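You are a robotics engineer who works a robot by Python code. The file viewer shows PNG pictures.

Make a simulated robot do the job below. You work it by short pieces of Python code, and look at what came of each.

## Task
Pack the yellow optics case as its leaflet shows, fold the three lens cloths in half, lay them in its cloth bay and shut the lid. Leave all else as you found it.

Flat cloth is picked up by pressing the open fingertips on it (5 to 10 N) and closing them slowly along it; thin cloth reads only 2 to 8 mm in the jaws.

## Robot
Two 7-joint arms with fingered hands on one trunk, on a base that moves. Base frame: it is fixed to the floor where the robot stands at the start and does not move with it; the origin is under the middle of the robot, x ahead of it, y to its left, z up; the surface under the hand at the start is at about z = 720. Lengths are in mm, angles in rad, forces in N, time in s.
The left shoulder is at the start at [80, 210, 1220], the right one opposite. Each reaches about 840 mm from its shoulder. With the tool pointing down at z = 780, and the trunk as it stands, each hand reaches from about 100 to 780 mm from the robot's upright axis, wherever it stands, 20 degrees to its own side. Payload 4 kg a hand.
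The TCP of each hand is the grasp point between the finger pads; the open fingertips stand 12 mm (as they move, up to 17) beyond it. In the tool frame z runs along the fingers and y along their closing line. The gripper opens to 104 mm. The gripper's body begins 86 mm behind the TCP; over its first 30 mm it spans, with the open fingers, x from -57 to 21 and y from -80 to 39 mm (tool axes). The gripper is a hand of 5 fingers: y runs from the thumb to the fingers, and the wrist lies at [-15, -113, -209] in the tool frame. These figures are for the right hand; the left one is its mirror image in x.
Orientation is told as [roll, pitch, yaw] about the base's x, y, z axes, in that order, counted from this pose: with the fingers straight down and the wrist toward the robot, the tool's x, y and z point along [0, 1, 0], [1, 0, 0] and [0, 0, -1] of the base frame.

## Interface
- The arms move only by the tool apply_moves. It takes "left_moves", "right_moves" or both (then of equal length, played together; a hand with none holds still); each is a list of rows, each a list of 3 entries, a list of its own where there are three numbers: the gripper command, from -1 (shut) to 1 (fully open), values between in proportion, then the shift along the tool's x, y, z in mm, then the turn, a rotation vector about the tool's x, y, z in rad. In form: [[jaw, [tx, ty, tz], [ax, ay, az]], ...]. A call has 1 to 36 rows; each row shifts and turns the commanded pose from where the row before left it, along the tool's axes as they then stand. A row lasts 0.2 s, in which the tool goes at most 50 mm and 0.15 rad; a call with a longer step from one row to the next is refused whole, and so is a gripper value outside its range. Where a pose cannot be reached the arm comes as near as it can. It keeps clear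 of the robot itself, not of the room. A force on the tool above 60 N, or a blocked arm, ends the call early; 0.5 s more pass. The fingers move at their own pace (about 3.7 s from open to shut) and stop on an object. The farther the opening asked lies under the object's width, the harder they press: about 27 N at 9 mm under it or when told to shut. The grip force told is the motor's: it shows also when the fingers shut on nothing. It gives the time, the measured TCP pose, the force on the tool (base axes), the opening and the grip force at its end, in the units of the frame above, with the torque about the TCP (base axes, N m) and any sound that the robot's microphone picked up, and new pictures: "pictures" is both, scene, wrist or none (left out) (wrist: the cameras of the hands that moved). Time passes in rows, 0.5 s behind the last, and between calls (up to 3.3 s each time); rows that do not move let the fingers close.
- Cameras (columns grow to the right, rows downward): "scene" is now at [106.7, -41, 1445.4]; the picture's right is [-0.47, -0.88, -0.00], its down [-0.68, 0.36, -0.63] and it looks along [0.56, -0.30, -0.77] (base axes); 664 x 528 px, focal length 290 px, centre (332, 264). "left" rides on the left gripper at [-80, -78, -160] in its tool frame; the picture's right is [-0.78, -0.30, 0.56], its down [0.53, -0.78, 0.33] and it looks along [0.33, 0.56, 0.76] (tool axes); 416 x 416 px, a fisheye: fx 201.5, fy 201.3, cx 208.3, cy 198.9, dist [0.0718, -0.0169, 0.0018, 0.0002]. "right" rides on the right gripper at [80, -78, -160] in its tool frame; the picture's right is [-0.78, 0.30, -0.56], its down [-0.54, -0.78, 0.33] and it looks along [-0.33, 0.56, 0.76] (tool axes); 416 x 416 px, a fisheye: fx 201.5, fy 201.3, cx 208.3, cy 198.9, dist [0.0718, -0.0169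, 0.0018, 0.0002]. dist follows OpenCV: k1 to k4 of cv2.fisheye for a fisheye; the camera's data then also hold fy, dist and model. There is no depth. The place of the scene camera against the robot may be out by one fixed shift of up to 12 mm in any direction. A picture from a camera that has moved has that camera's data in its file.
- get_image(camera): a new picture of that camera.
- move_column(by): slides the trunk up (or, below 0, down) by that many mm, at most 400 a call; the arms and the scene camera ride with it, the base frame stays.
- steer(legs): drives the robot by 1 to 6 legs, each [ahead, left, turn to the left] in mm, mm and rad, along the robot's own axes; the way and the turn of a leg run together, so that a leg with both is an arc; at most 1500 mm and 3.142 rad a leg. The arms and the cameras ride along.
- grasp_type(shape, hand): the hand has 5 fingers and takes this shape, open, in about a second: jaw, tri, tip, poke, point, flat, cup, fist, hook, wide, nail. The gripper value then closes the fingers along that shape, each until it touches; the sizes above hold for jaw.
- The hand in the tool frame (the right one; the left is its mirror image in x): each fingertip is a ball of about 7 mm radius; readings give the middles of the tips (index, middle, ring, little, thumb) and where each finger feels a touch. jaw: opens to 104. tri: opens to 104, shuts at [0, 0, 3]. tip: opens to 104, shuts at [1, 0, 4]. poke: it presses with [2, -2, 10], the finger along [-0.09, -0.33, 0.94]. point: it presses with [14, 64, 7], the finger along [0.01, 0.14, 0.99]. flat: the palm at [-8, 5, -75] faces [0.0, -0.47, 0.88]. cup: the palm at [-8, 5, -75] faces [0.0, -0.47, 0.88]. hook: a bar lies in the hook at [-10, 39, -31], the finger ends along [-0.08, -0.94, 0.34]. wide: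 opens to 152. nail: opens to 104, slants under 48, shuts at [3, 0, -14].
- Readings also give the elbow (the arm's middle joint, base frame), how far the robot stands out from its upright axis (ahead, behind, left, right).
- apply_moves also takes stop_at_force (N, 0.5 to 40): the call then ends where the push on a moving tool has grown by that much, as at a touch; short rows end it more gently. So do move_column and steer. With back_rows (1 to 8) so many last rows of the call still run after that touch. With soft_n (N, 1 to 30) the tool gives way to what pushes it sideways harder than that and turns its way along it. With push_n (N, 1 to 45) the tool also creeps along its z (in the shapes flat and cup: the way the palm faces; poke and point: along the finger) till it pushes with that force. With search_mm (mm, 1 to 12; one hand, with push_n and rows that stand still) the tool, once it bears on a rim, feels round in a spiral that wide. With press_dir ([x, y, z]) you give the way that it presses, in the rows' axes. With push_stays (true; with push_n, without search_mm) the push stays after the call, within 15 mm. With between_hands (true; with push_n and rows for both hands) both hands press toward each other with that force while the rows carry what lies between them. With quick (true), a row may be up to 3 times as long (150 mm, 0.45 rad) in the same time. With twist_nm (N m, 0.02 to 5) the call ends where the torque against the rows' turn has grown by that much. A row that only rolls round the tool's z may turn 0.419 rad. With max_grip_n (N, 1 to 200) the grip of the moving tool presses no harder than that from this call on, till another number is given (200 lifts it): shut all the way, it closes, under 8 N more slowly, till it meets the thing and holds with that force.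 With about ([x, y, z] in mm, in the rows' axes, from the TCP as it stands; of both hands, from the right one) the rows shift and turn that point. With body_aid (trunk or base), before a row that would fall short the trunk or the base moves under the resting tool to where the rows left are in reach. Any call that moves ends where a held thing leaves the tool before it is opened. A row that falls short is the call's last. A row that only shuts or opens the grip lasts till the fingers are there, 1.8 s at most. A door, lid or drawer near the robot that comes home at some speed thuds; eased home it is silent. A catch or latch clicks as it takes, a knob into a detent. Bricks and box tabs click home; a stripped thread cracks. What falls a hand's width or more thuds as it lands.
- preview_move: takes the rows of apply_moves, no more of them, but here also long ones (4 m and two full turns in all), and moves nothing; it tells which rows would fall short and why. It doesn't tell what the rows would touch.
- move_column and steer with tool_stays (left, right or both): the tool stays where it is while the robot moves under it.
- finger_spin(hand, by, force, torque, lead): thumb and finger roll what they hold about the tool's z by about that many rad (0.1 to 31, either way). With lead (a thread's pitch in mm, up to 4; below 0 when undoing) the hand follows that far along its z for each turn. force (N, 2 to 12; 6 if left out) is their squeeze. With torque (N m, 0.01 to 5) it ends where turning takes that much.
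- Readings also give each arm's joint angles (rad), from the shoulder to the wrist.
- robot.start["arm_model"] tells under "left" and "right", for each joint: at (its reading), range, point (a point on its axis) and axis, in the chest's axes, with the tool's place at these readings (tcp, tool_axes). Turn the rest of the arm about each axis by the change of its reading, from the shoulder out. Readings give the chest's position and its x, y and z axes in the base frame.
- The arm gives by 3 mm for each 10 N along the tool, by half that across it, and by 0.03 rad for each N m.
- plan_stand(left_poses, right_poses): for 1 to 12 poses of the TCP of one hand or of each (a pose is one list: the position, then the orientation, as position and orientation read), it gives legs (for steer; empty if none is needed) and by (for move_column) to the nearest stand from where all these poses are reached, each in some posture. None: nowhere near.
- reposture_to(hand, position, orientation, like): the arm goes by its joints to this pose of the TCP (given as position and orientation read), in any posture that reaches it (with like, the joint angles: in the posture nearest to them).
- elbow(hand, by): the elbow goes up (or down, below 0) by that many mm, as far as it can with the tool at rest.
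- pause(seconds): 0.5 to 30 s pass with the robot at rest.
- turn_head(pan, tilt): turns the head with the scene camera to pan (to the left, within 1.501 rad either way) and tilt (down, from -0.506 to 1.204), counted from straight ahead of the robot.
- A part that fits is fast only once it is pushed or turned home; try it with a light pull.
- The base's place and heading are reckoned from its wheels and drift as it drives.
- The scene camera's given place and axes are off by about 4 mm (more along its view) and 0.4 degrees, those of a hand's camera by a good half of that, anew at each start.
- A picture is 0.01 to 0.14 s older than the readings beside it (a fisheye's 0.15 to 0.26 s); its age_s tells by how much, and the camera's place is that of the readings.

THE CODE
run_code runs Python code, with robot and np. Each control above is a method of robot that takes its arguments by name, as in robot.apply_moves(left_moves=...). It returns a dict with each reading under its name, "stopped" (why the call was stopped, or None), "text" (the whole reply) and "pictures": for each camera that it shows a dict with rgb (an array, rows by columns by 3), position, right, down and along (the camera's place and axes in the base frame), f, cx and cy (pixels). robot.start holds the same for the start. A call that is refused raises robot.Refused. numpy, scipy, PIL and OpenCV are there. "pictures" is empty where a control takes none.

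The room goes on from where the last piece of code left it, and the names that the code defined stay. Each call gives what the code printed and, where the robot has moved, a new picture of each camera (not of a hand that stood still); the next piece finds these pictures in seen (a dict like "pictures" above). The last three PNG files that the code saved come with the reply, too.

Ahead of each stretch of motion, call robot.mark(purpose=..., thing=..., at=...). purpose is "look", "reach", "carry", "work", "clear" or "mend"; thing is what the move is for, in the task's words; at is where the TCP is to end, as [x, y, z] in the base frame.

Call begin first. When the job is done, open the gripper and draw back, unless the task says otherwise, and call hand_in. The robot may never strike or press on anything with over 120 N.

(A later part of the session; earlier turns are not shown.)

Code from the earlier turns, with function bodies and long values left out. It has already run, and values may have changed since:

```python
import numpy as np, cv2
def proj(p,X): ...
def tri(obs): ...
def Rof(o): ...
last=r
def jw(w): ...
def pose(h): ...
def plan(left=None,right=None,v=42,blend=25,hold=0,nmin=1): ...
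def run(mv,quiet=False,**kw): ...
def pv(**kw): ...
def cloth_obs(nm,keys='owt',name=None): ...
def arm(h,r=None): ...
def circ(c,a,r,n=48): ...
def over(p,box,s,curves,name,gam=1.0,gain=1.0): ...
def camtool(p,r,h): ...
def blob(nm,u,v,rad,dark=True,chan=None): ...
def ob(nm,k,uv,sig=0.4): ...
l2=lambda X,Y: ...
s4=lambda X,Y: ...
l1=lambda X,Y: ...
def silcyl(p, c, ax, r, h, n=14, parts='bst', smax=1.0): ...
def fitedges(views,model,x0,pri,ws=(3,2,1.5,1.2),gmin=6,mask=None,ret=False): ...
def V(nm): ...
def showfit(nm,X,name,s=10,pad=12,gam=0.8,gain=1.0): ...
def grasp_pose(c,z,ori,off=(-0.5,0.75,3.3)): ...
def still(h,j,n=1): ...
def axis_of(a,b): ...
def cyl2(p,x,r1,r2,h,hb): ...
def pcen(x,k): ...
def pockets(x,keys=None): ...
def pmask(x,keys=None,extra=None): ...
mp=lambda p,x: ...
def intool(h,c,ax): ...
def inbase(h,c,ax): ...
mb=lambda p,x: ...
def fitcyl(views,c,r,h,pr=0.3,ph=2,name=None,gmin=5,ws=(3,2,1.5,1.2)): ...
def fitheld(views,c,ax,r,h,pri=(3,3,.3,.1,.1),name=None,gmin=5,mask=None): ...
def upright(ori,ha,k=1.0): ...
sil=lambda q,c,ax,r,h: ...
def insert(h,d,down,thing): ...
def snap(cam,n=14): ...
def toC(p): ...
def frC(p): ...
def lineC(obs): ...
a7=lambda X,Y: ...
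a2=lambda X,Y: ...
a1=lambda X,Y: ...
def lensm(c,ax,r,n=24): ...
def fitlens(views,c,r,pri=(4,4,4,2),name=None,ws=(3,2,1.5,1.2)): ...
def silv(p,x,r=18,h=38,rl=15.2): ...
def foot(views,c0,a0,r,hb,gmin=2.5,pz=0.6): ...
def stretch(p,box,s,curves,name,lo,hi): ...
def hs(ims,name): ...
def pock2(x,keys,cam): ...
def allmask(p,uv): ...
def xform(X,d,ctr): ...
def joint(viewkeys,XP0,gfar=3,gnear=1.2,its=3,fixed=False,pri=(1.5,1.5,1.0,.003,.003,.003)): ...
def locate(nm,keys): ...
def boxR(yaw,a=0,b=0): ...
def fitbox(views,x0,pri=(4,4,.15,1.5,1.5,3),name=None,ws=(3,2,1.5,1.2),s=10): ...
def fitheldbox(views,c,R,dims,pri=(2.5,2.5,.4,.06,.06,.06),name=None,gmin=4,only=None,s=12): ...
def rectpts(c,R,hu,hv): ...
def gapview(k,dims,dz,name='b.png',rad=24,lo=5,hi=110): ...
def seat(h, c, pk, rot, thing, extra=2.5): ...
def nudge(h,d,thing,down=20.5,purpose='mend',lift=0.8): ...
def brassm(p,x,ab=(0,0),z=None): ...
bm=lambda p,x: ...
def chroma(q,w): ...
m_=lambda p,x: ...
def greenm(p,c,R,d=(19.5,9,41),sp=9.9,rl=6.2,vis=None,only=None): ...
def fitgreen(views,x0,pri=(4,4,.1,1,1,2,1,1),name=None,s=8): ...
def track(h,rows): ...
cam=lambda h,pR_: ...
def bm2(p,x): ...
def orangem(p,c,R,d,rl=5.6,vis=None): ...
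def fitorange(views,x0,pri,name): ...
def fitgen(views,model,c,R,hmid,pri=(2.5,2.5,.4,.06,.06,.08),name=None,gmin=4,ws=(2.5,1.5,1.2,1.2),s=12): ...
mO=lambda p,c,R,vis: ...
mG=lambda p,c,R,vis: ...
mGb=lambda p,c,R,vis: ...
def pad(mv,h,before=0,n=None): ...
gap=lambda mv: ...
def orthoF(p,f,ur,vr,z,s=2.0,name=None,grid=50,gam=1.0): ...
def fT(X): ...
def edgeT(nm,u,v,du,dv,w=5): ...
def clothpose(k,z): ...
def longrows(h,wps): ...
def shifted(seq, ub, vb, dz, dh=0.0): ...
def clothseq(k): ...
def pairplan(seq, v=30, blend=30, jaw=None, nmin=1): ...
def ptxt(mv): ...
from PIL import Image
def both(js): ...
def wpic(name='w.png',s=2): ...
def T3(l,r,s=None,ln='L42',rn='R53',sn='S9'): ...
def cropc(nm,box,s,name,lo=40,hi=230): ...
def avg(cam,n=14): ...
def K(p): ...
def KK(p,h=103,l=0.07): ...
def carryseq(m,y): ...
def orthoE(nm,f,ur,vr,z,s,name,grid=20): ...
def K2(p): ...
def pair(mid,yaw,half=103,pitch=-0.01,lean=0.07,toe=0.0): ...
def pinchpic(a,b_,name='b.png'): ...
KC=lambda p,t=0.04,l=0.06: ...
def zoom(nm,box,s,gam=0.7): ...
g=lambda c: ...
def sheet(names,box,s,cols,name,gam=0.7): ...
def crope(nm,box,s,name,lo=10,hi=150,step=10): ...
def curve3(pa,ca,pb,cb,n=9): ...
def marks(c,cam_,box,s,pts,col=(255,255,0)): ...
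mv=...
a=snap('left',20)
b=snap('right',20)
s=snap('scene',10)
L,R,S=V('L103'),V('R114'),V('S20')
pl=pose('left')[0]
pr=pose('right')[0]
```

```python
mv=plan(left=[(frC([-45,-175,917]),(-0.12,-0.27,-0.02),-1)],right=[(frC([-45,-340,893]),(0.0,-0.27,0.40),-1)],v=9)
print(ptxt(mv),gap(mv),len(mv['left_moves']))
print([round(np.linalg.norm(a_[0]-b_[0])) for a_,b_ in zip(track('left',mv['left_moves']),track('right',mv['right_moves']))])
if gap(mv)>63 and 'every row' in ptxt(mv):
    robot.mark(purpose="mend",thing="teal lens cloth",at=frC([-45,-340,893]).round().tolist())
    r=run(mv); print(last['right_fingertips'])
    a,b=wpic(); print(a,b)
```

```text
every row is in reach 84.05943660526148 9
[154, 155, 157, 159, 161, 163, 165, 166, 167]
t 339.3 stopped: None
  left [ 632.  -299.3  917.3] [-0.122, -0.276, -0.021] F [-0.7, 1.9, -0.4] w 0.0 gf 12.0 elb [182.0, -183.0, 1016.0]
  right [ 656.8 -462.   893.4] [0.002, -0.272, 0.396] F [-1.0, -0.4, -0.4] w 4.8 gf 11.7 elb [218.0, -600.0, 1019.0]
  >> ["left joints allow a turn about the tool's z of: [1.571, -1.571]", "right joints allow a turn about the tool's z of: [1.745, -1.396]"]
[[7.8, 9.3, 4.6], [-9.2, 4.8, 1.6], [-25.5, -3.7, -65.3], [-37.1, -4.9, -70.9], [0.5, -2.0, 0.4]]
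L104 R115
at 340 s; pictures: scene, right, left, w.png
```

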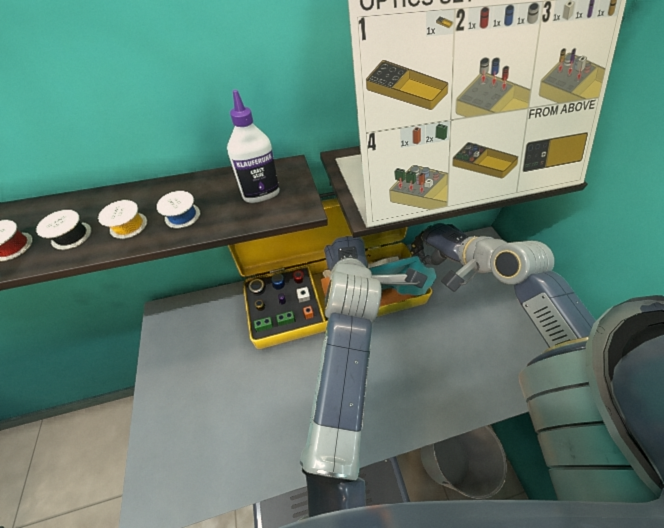

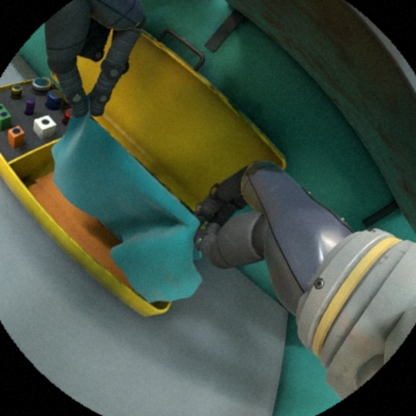

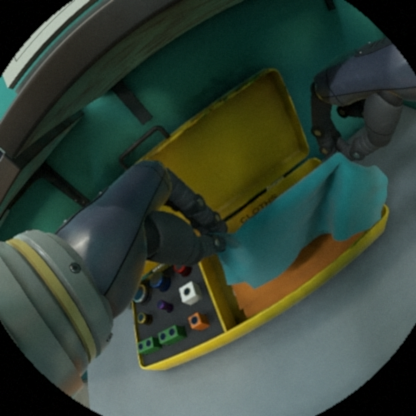

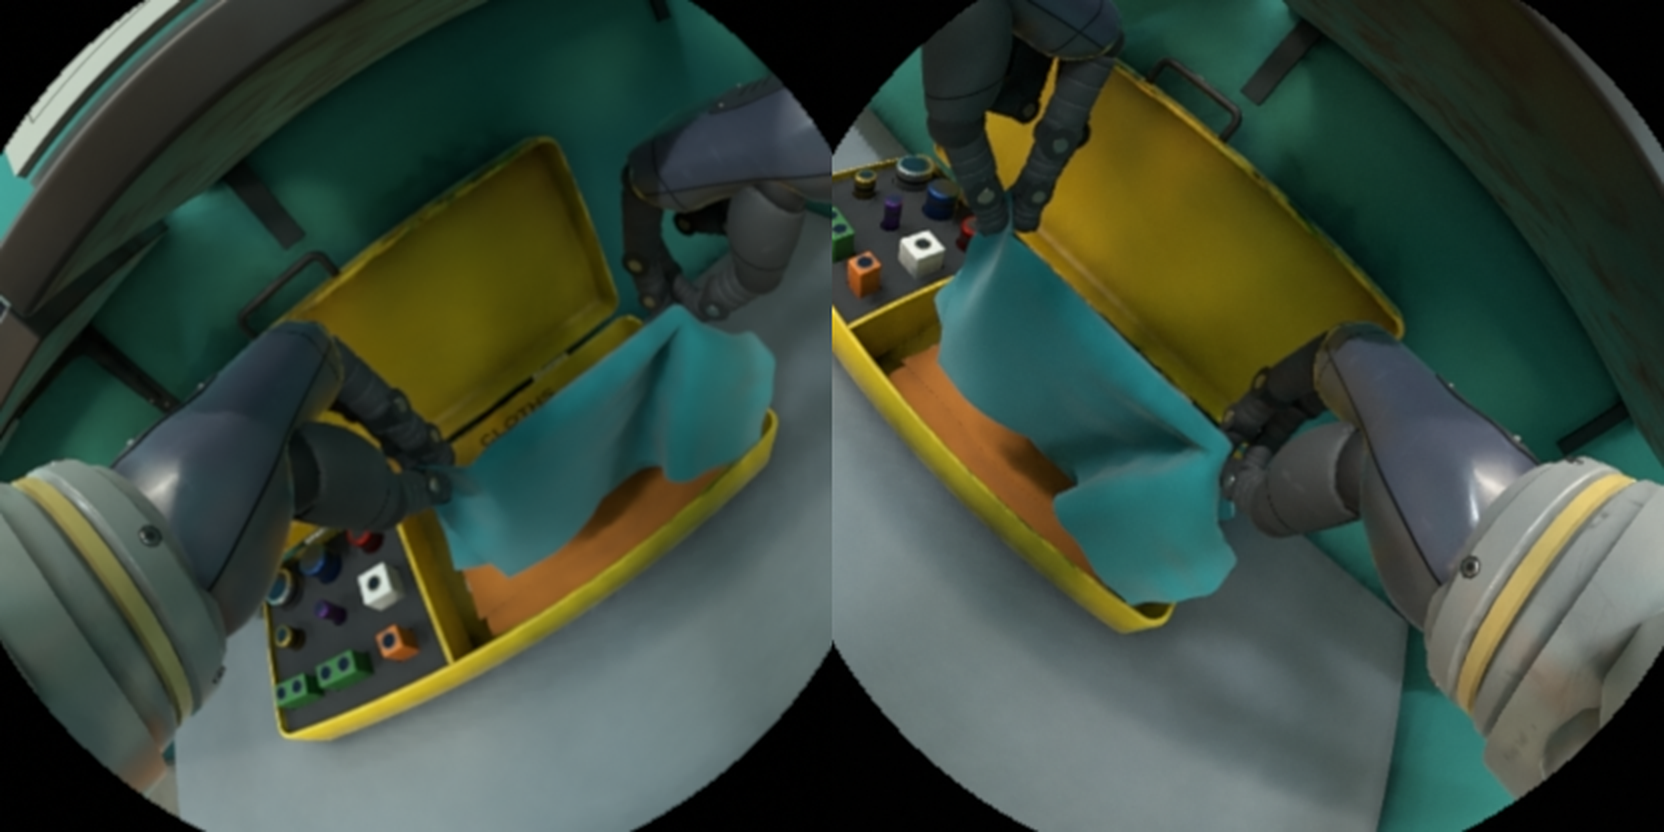

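```python
WL=[([-70,-174,888],(-0.11,-0.16,0.0)),([-72,-173,862],(-0.11,-0.12,0.0)),([-55,-170,843],(-0.10,-0.14,0.01)),([-5,-160,815],(-0.09,-0.22,0.03)),([32,-149,782],(-0.08,-0.31,0.05)),([49,-142,758],(-0.07,-0.36,0.06))]
WR=[([-70,-340,876],(0.0,-0.16,0.38)),([-72,-339,853],(0.0,-0.12,0.38)),([-55,-336,836],(0.0,-0.14,0.37)),([-5,-326,810],(0.0,-0.22,0.36)),([32,-315,780],(0.0,-0.29,0.35)),([49,-308,758],(0.0,-0.33,0.34))]
mv=plan(left=[(frC(p_),o_,-1) for p_,o_ in WL],right=[(frC(p_),o_,-1) for p_,o_ in WR],v=13,blend=12)
print(ptxt(mv),gap(mv),len(mv['left_moves']))
for a_,b_ in zip(track('left',mv['left_moves']),track('right',mv['right_moves'])): print(toC(a_[0]).round(),toC(b_[0]).round(),round(np.linalg.norm(a_[0]-b_[0])),round(np.linalg.norm(cam('left',a_)-cam('right',b_))))
```

```text
every row is in reach 54.63792656988364 20
[ -47. -175.  915.] [ -48. -340.  892.] 166 82
[ -53. -175.  908.] [ -53. -340.  888.] 166 79
[ -61. -174.  899.] [ -61. -340.  882.] 166 74
[ -68. -174.  888.] [ -68. -340.  876.] 166 70
[ -71. -174.  876.] [ -71. -340.  865.] 166 68
[ -71. -173.  864.] [ -70. -339.  853.] 166 66
[ -65. -172.  854.] [ -63. -337.  844.] 166 64
[ -56. -170.  845.] [ -54. -336.  836.] 166 63
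[ -45. -168.  838.] [ -44. -334.  830.] 166 62
[ -34. -166.  831.] [ -33. -332.  825.] 166 62
[ -23. -164.  825.] [ -22. -329.  819.] 166 61
[ -12. -161.  819.] [ -12. -327.  813.] 166 61
[  -2. -159.  812.] [  -2. -325.  807.] 166 60
[   8. -156.  804.] [   8. -322.  800.] 166 60
[  17. -153.  795.] [  17. -319.  792.] 166 59
[  26. -151.  787.] [  26. -317.  785.] 166 58
[  35. -148.  778.] [  35. -314.  776.] 166 57
[  42. -145.  768.] [  42. -311.  767.] 166 56
[  47. -143.  761.] [  47. -309.  761.] 166 55
[  49. -142.  758.] [  49. -308.  758.] 166 55
at 340 s; pictures: scene
```

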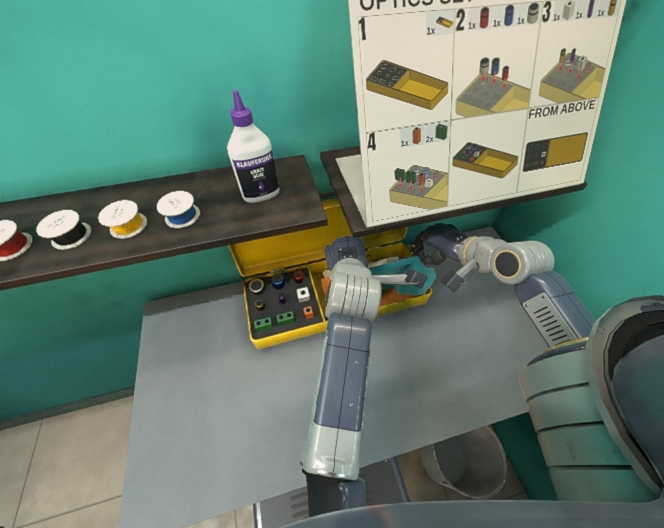

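```python
WL=[([-70,-174,888],(-0.12,-0.16,-0.02)),([-72,-173,862],(-0.12,-0.12,-0.02)),([-55,-170,843],(-0.12,-0.14,-0.02)),([-5,-160,815],(-0.11,-0.22,-0.01)),([32,-149,782],(-0.11,-0.31,0.0)),([48,-142,759],(-0.10,-0.36,0.01))]
WR=[([-70,-340,876],(0.01,-0.16,0.40)),([-72,-339,853],(0.02,-0.12,0.40)),([-55,-336,836],(0.02,-0.14,0.40)),([-5,-326,810],(0.02,-0.22,0.39)),([32,-315,780],(0.02,-0.29,0.38)),([48,-308,759],(0.02,-0.33,0.37))]
mv=plan(left=[(frC(p_),o_,-1) for p_,o_ in WL],right=[(frC(p_),o_,-1) for p_,o_ in WR],v=13,blend=12)
print(ptxt(mv),gap(mv),len(mv['left_moves']))
if gap(mv)>64 and 'every row' in ptxt(mv):
    robot.mark(purpose="mend",thing="teal lens cloth",at=frC([48,-308,759]).round().tolist())
    r=run(mv); print(last['right_fingertips'])
    a,b=wpic(); print(a,b)
```

```text
every row is in reach 74.00890228956168 20
t 344.7 stopped: None
  left [ 718.6 -253.1  759. ] [-0.108, -0.359, 0.012] F [-0.8, 1.4, 0.1] w 0.0 gf 11.9 elb [253.0, -160.0, 993.9]
  right [ 744.7 -416.5  757.6] [0.021, -0.326, 0.374] F [0.0, 0.0, 1.1] w 4.8 gf 11.8 elb [302.0, -565.0, 985.0]
  >> ["left joints allow a turn about the tool's z of: [0.0, 0.0]", "right joints allow a turn about the tool's z of: [0.524, 0.0]"]
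[[7.8, 9.3, 4.6], [-9.2, 4.8, 1.6], [-25.5, -3.7, -65.3], [-37.1, -4.9, -70.9], [0.5, -2.0, 0.4]]
L105 R116
at 345 s; pictures: scene, right, left, w.png
```

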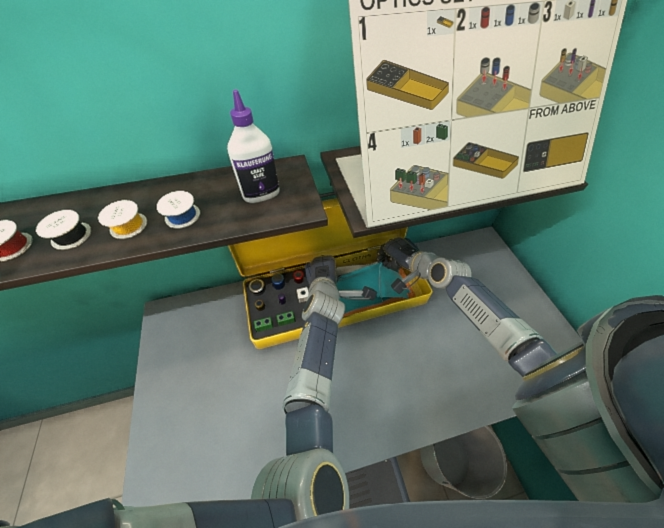

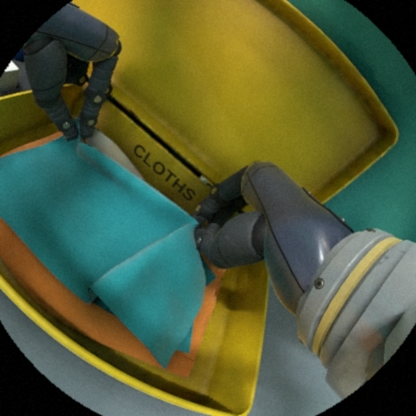

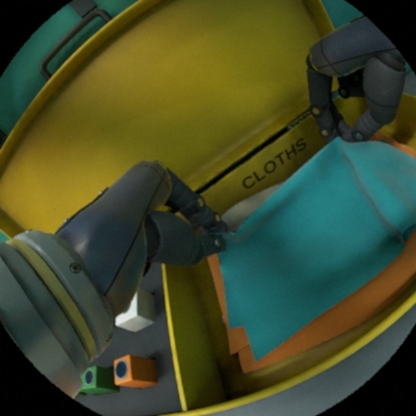

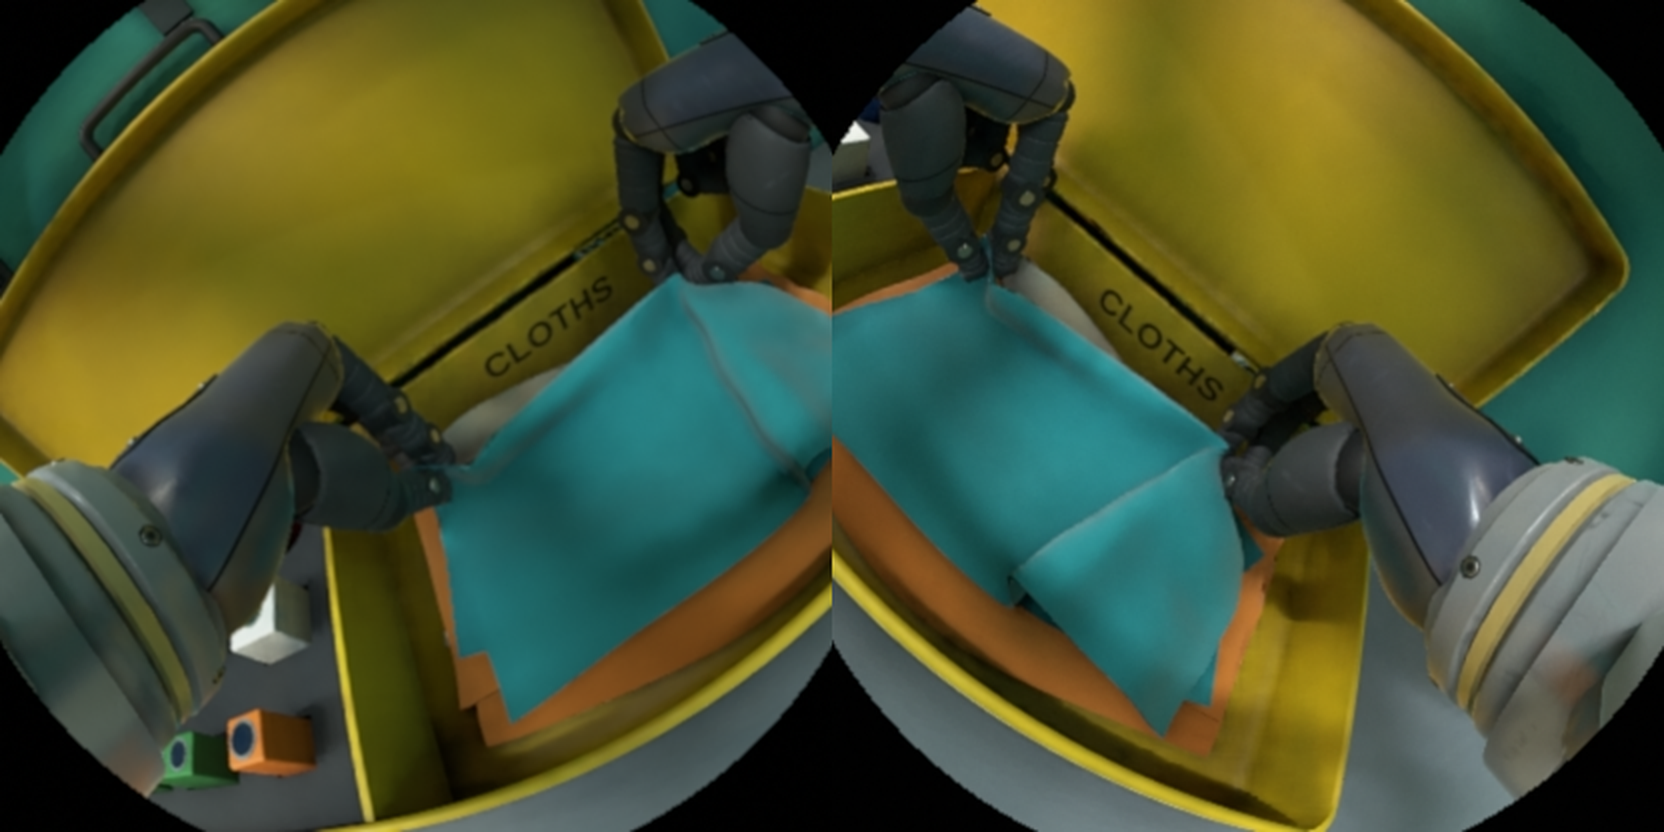

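```python
a=snap('left',20); b=snap('right',20); print(a,b)
A=orthoF(a,frC,(-100,100),(-400,-80),736,3.5,None,50,0.7); B=orthoF(b,frC,(-100,100),(-400,-80),736,3.5,None,50,0.7)
Image.fromarray(np.vstack([A,B])).save('a.png')
crope(b,(75,200,235,385),6,'b.png',0,170,step=20)
crope(a,(195,215,300,380),6,'c.png',0,170,step=20)
```

```text
L106 R117
at 345 s; pictures: a.png, b.png, c.png
```

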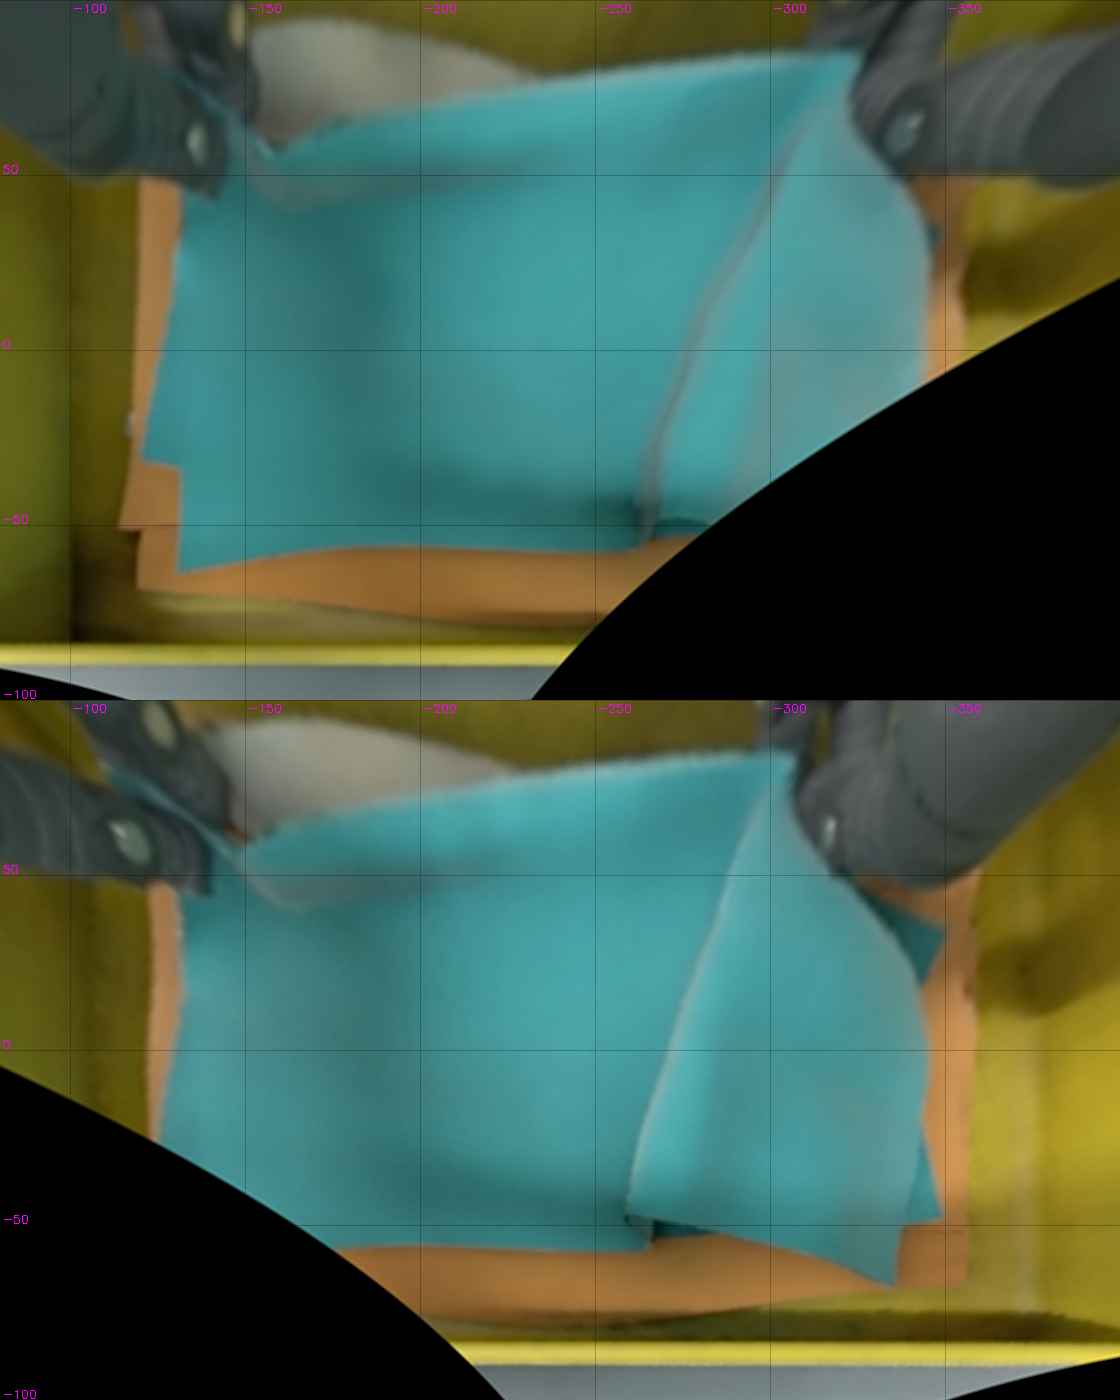

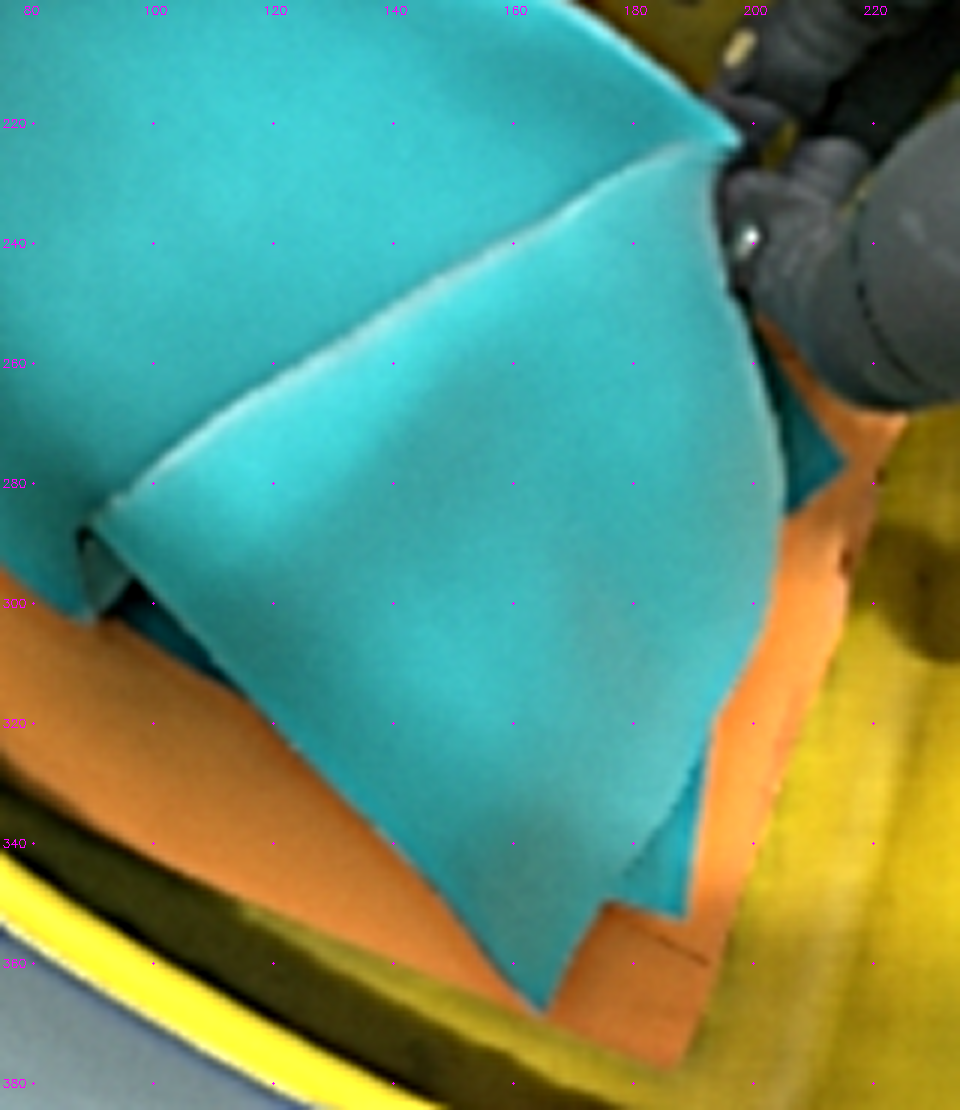

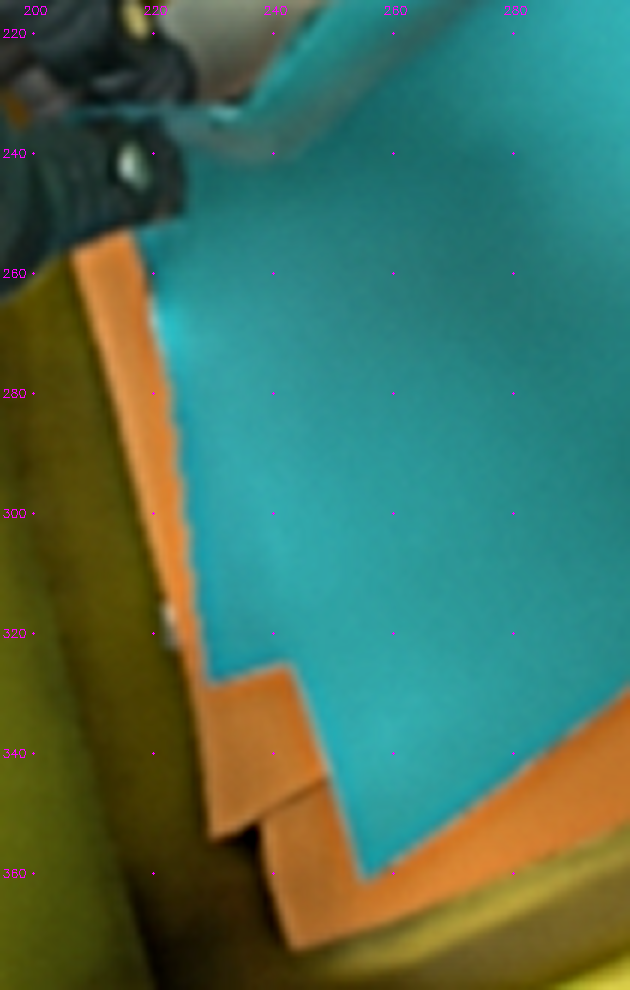

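```python
robot.mark(purpose="clear",thing="teal lens cloth",at=frC([25,-318,800]).round().tolist())
r=run(both([jw(18),jw(18)]))
print(last['left_fingertips'],last['right_fingertips'])
mv=plan(left=[(frC([44,-141,778]),(-0.10,-0.37,0.02),jw(18)),(frC([22,-142,800]),(-0.08,-0.38,0.05),jw(18))],right=[(frC([45,-312,778]),(0.03,-0.34,0.37),jw(18)),(frC([20,-318,803]),(0.05,-0.38,0.33),jw(18))],v=14,blend=12)
print(ptxt(mv),gap(mv))
r=run(mv)
a,b=wpic(); print(a,b)
```

```text
t 346.1 stopped: None
  left [ 718.4 -253.   758.9] [-0.106, -0.36, 0.012] F [-1.1, 1.6, -0.1] w 19.6 gf 0.1 elb [253.0, -160.0, 993.9]
  right [ 744.6 -416.3  757.9] [0.021, -0.326, 0.374] F [0.0, -0.3, 1.2] w 17.1 gf 0.0 elb [302.0, -565.0, 985.0]
  >> ["left joints allow a turn about the tool's z of: [0.0, 0.0]", "right joints allow a turn about the tool's z of: [0.524, 0.0]"]
[[-9.5, 16.2, 2.8], [8.8, 15.8, 4.4], [25.0, -7.1, -56.4], [37.5, -8.1, -61.8], [0.0, -17.5, 2.9]] [[7.5, 15.8, 3.8], [-8.0, 15.5, 3.6], [-25.2, -7.0, -56.2], [-37.0, -9.2, -62.3], [0.0, -17.1, 2.9]]
every row is in reach 75.5262816846826
t 347.9 stopped: None
  left [ 693.5 -255.9  799.8] [-0.079, -0.375, 0.047] F [-0.3, 2.2, 1.2] w 19.6 gf 0.1 elb [219.0, -167.0, 997.0]
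  right [ 718.2 -429.8  803.1] [0.052, -0.379, 0.326] F [0.7, -0.7, -0.3] w 17.1 gf 0.0 elb [258.0, -567.0, 985.0]
  >> ["left joints allow a turn about the tool's z of: [0.0, -1.047]", "right joints allow a turn about the tool's z of: [1.745, -0.873]"]
L107 R118
at 348 s; pictures: scene, right, left, w.png
```

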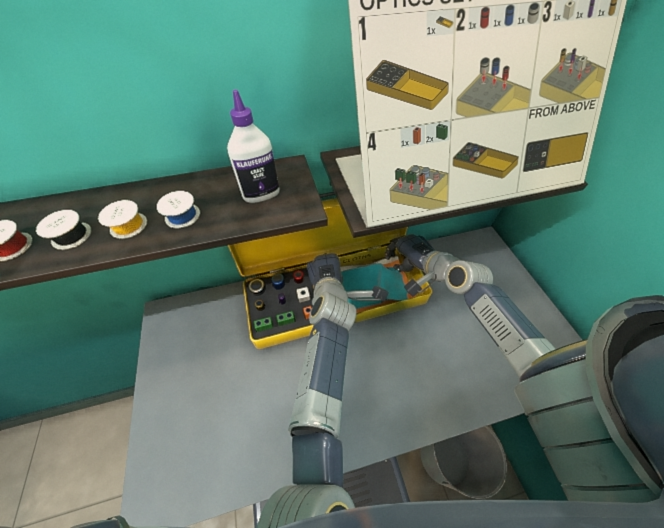

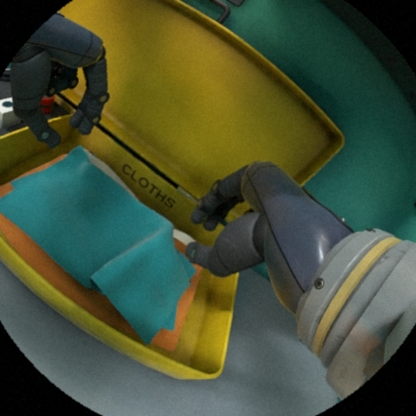

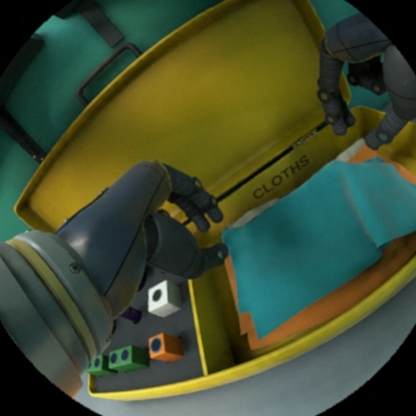

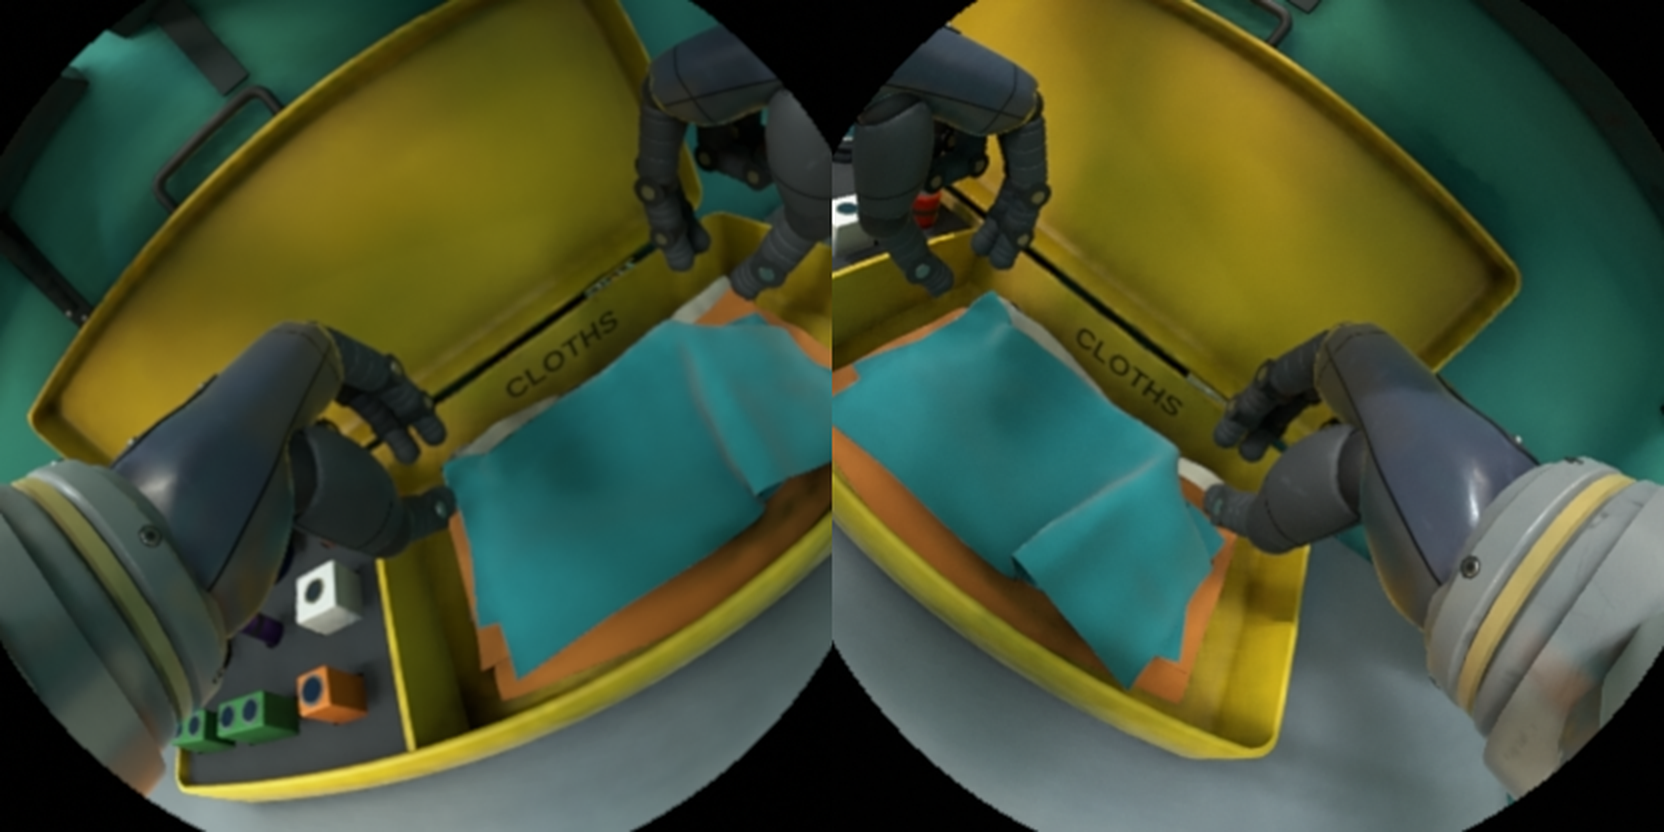

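```python
a=snap('left',20); b=snap('right',20); print(a,b)
A=orthoF(a,frC,(-100,100),(-400,-80),738,3.5,None,50,0.7); B=orthoF(b,frC,(-100,100),(-400,-80),738,3.5,None,50,0.7)
Image.fromarray(np.vstack([A,B])).save('a.png')
crope(b,(75,205,215,360),7,'b.png',0,170,step=10)
crope(a,(300,135,416,270),8,'c.png',0,170,step=10)
```

```text
L108 R119
at 348 s; pictures: a.png, b.png, c.png
```

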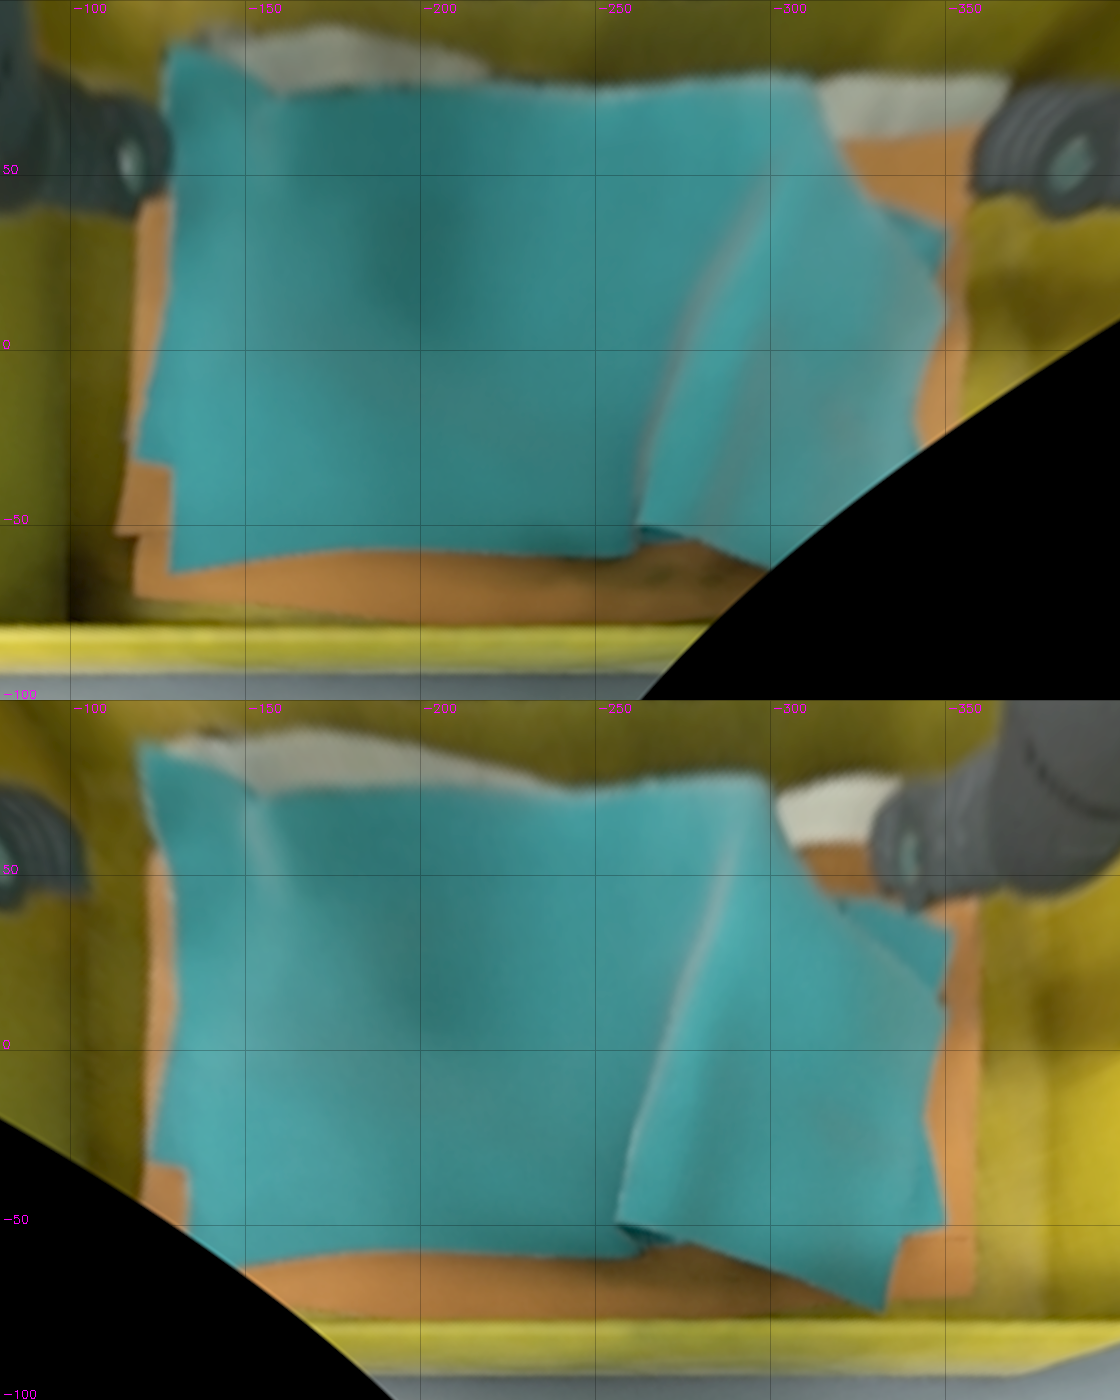

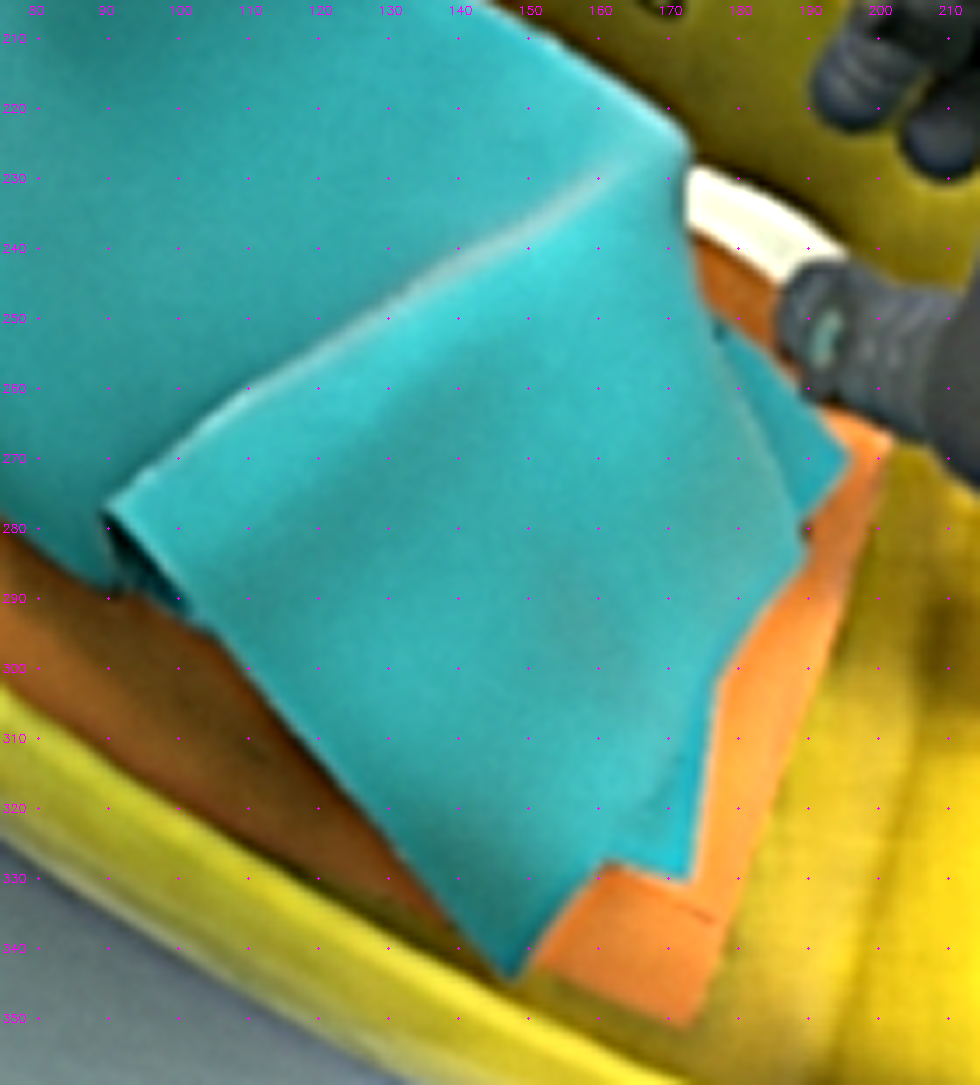

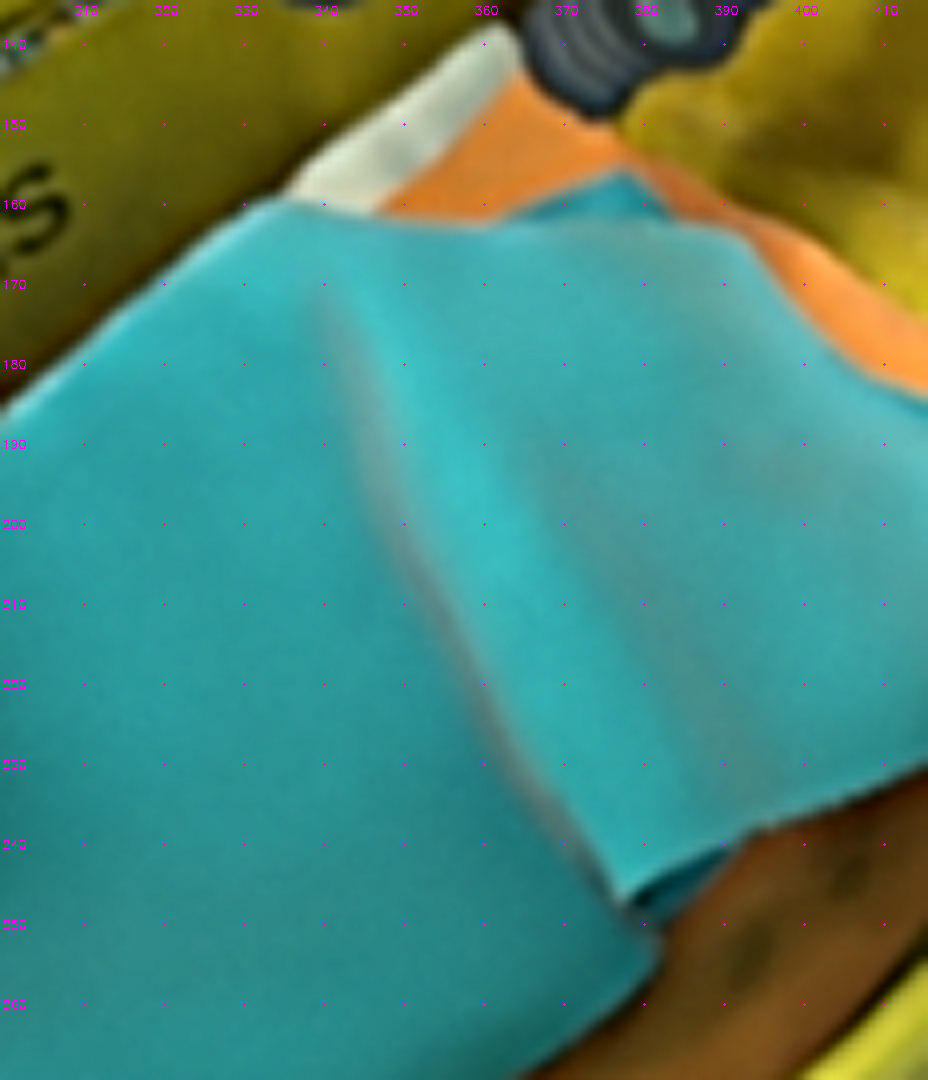

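```python
oL=(-0.10,-0.38,0.02); oR=(0.08,-0.38,0.36)
def tcp_for(h,thumb,ori,off=(0,-17.3,2.9)): return frC(thumb)-Rof(ori)@np.array(off)
tL=tcp_for('left',[-8,-150,742.5],oL); tR=tcp_for('right',[-35,-309,742],oR)
print(toC(tL).round(1),toC(tR).round(1))
mv=plan(left=[(tL+[0,0,16],oL,jw(18)),(tL,oL,jw(18))],right=[(tR+[0,0,22],oR,jw(18)),(tR,oR,jw(18))],v=13,blend=12)
print(ptxt(mv),gap(mv),len(mv['left_moves']))
F0={h:np.array(last[h+'_ft_force']) for h in ('left','right')}
if gap(mv)>63 and 'every row' in ptxt(mv):
    robot.mark(purpose="work",thing="teal lens cloth",at=tR.round().tolist())
    r=run(mv)
    a,b=wpic(); print(a,b)
```

```text
[   6.9 -151.7  751.6] [ -20.3 -306.2  751.1]
every row is in reach 75.325544135413 8
t 349.7 stopped: None
  left [ 680.1 -268.5  751.3] [-0.099, -0.384, 0.024] F [-0.9, 1.9, 2.6] w 19.6 gf 0.0 elb [219.0, -149.0, 984.0]
  right [ 677.3 -425.8  751. ] [0.075, -0.382, 0.361] F [0.8, -0.4, 0.6] w 17.1 gf 0.1 elb [232.0, -568.0, 989.0]
  >> ["left joints allow a turn about the tool's z of: [0.0, -1.047]", "right joints allow a turn about the tool's z of: [0.0, -1.047]"]
L109 R120
at 350 s; pictures: scene, right, left, w.png
```

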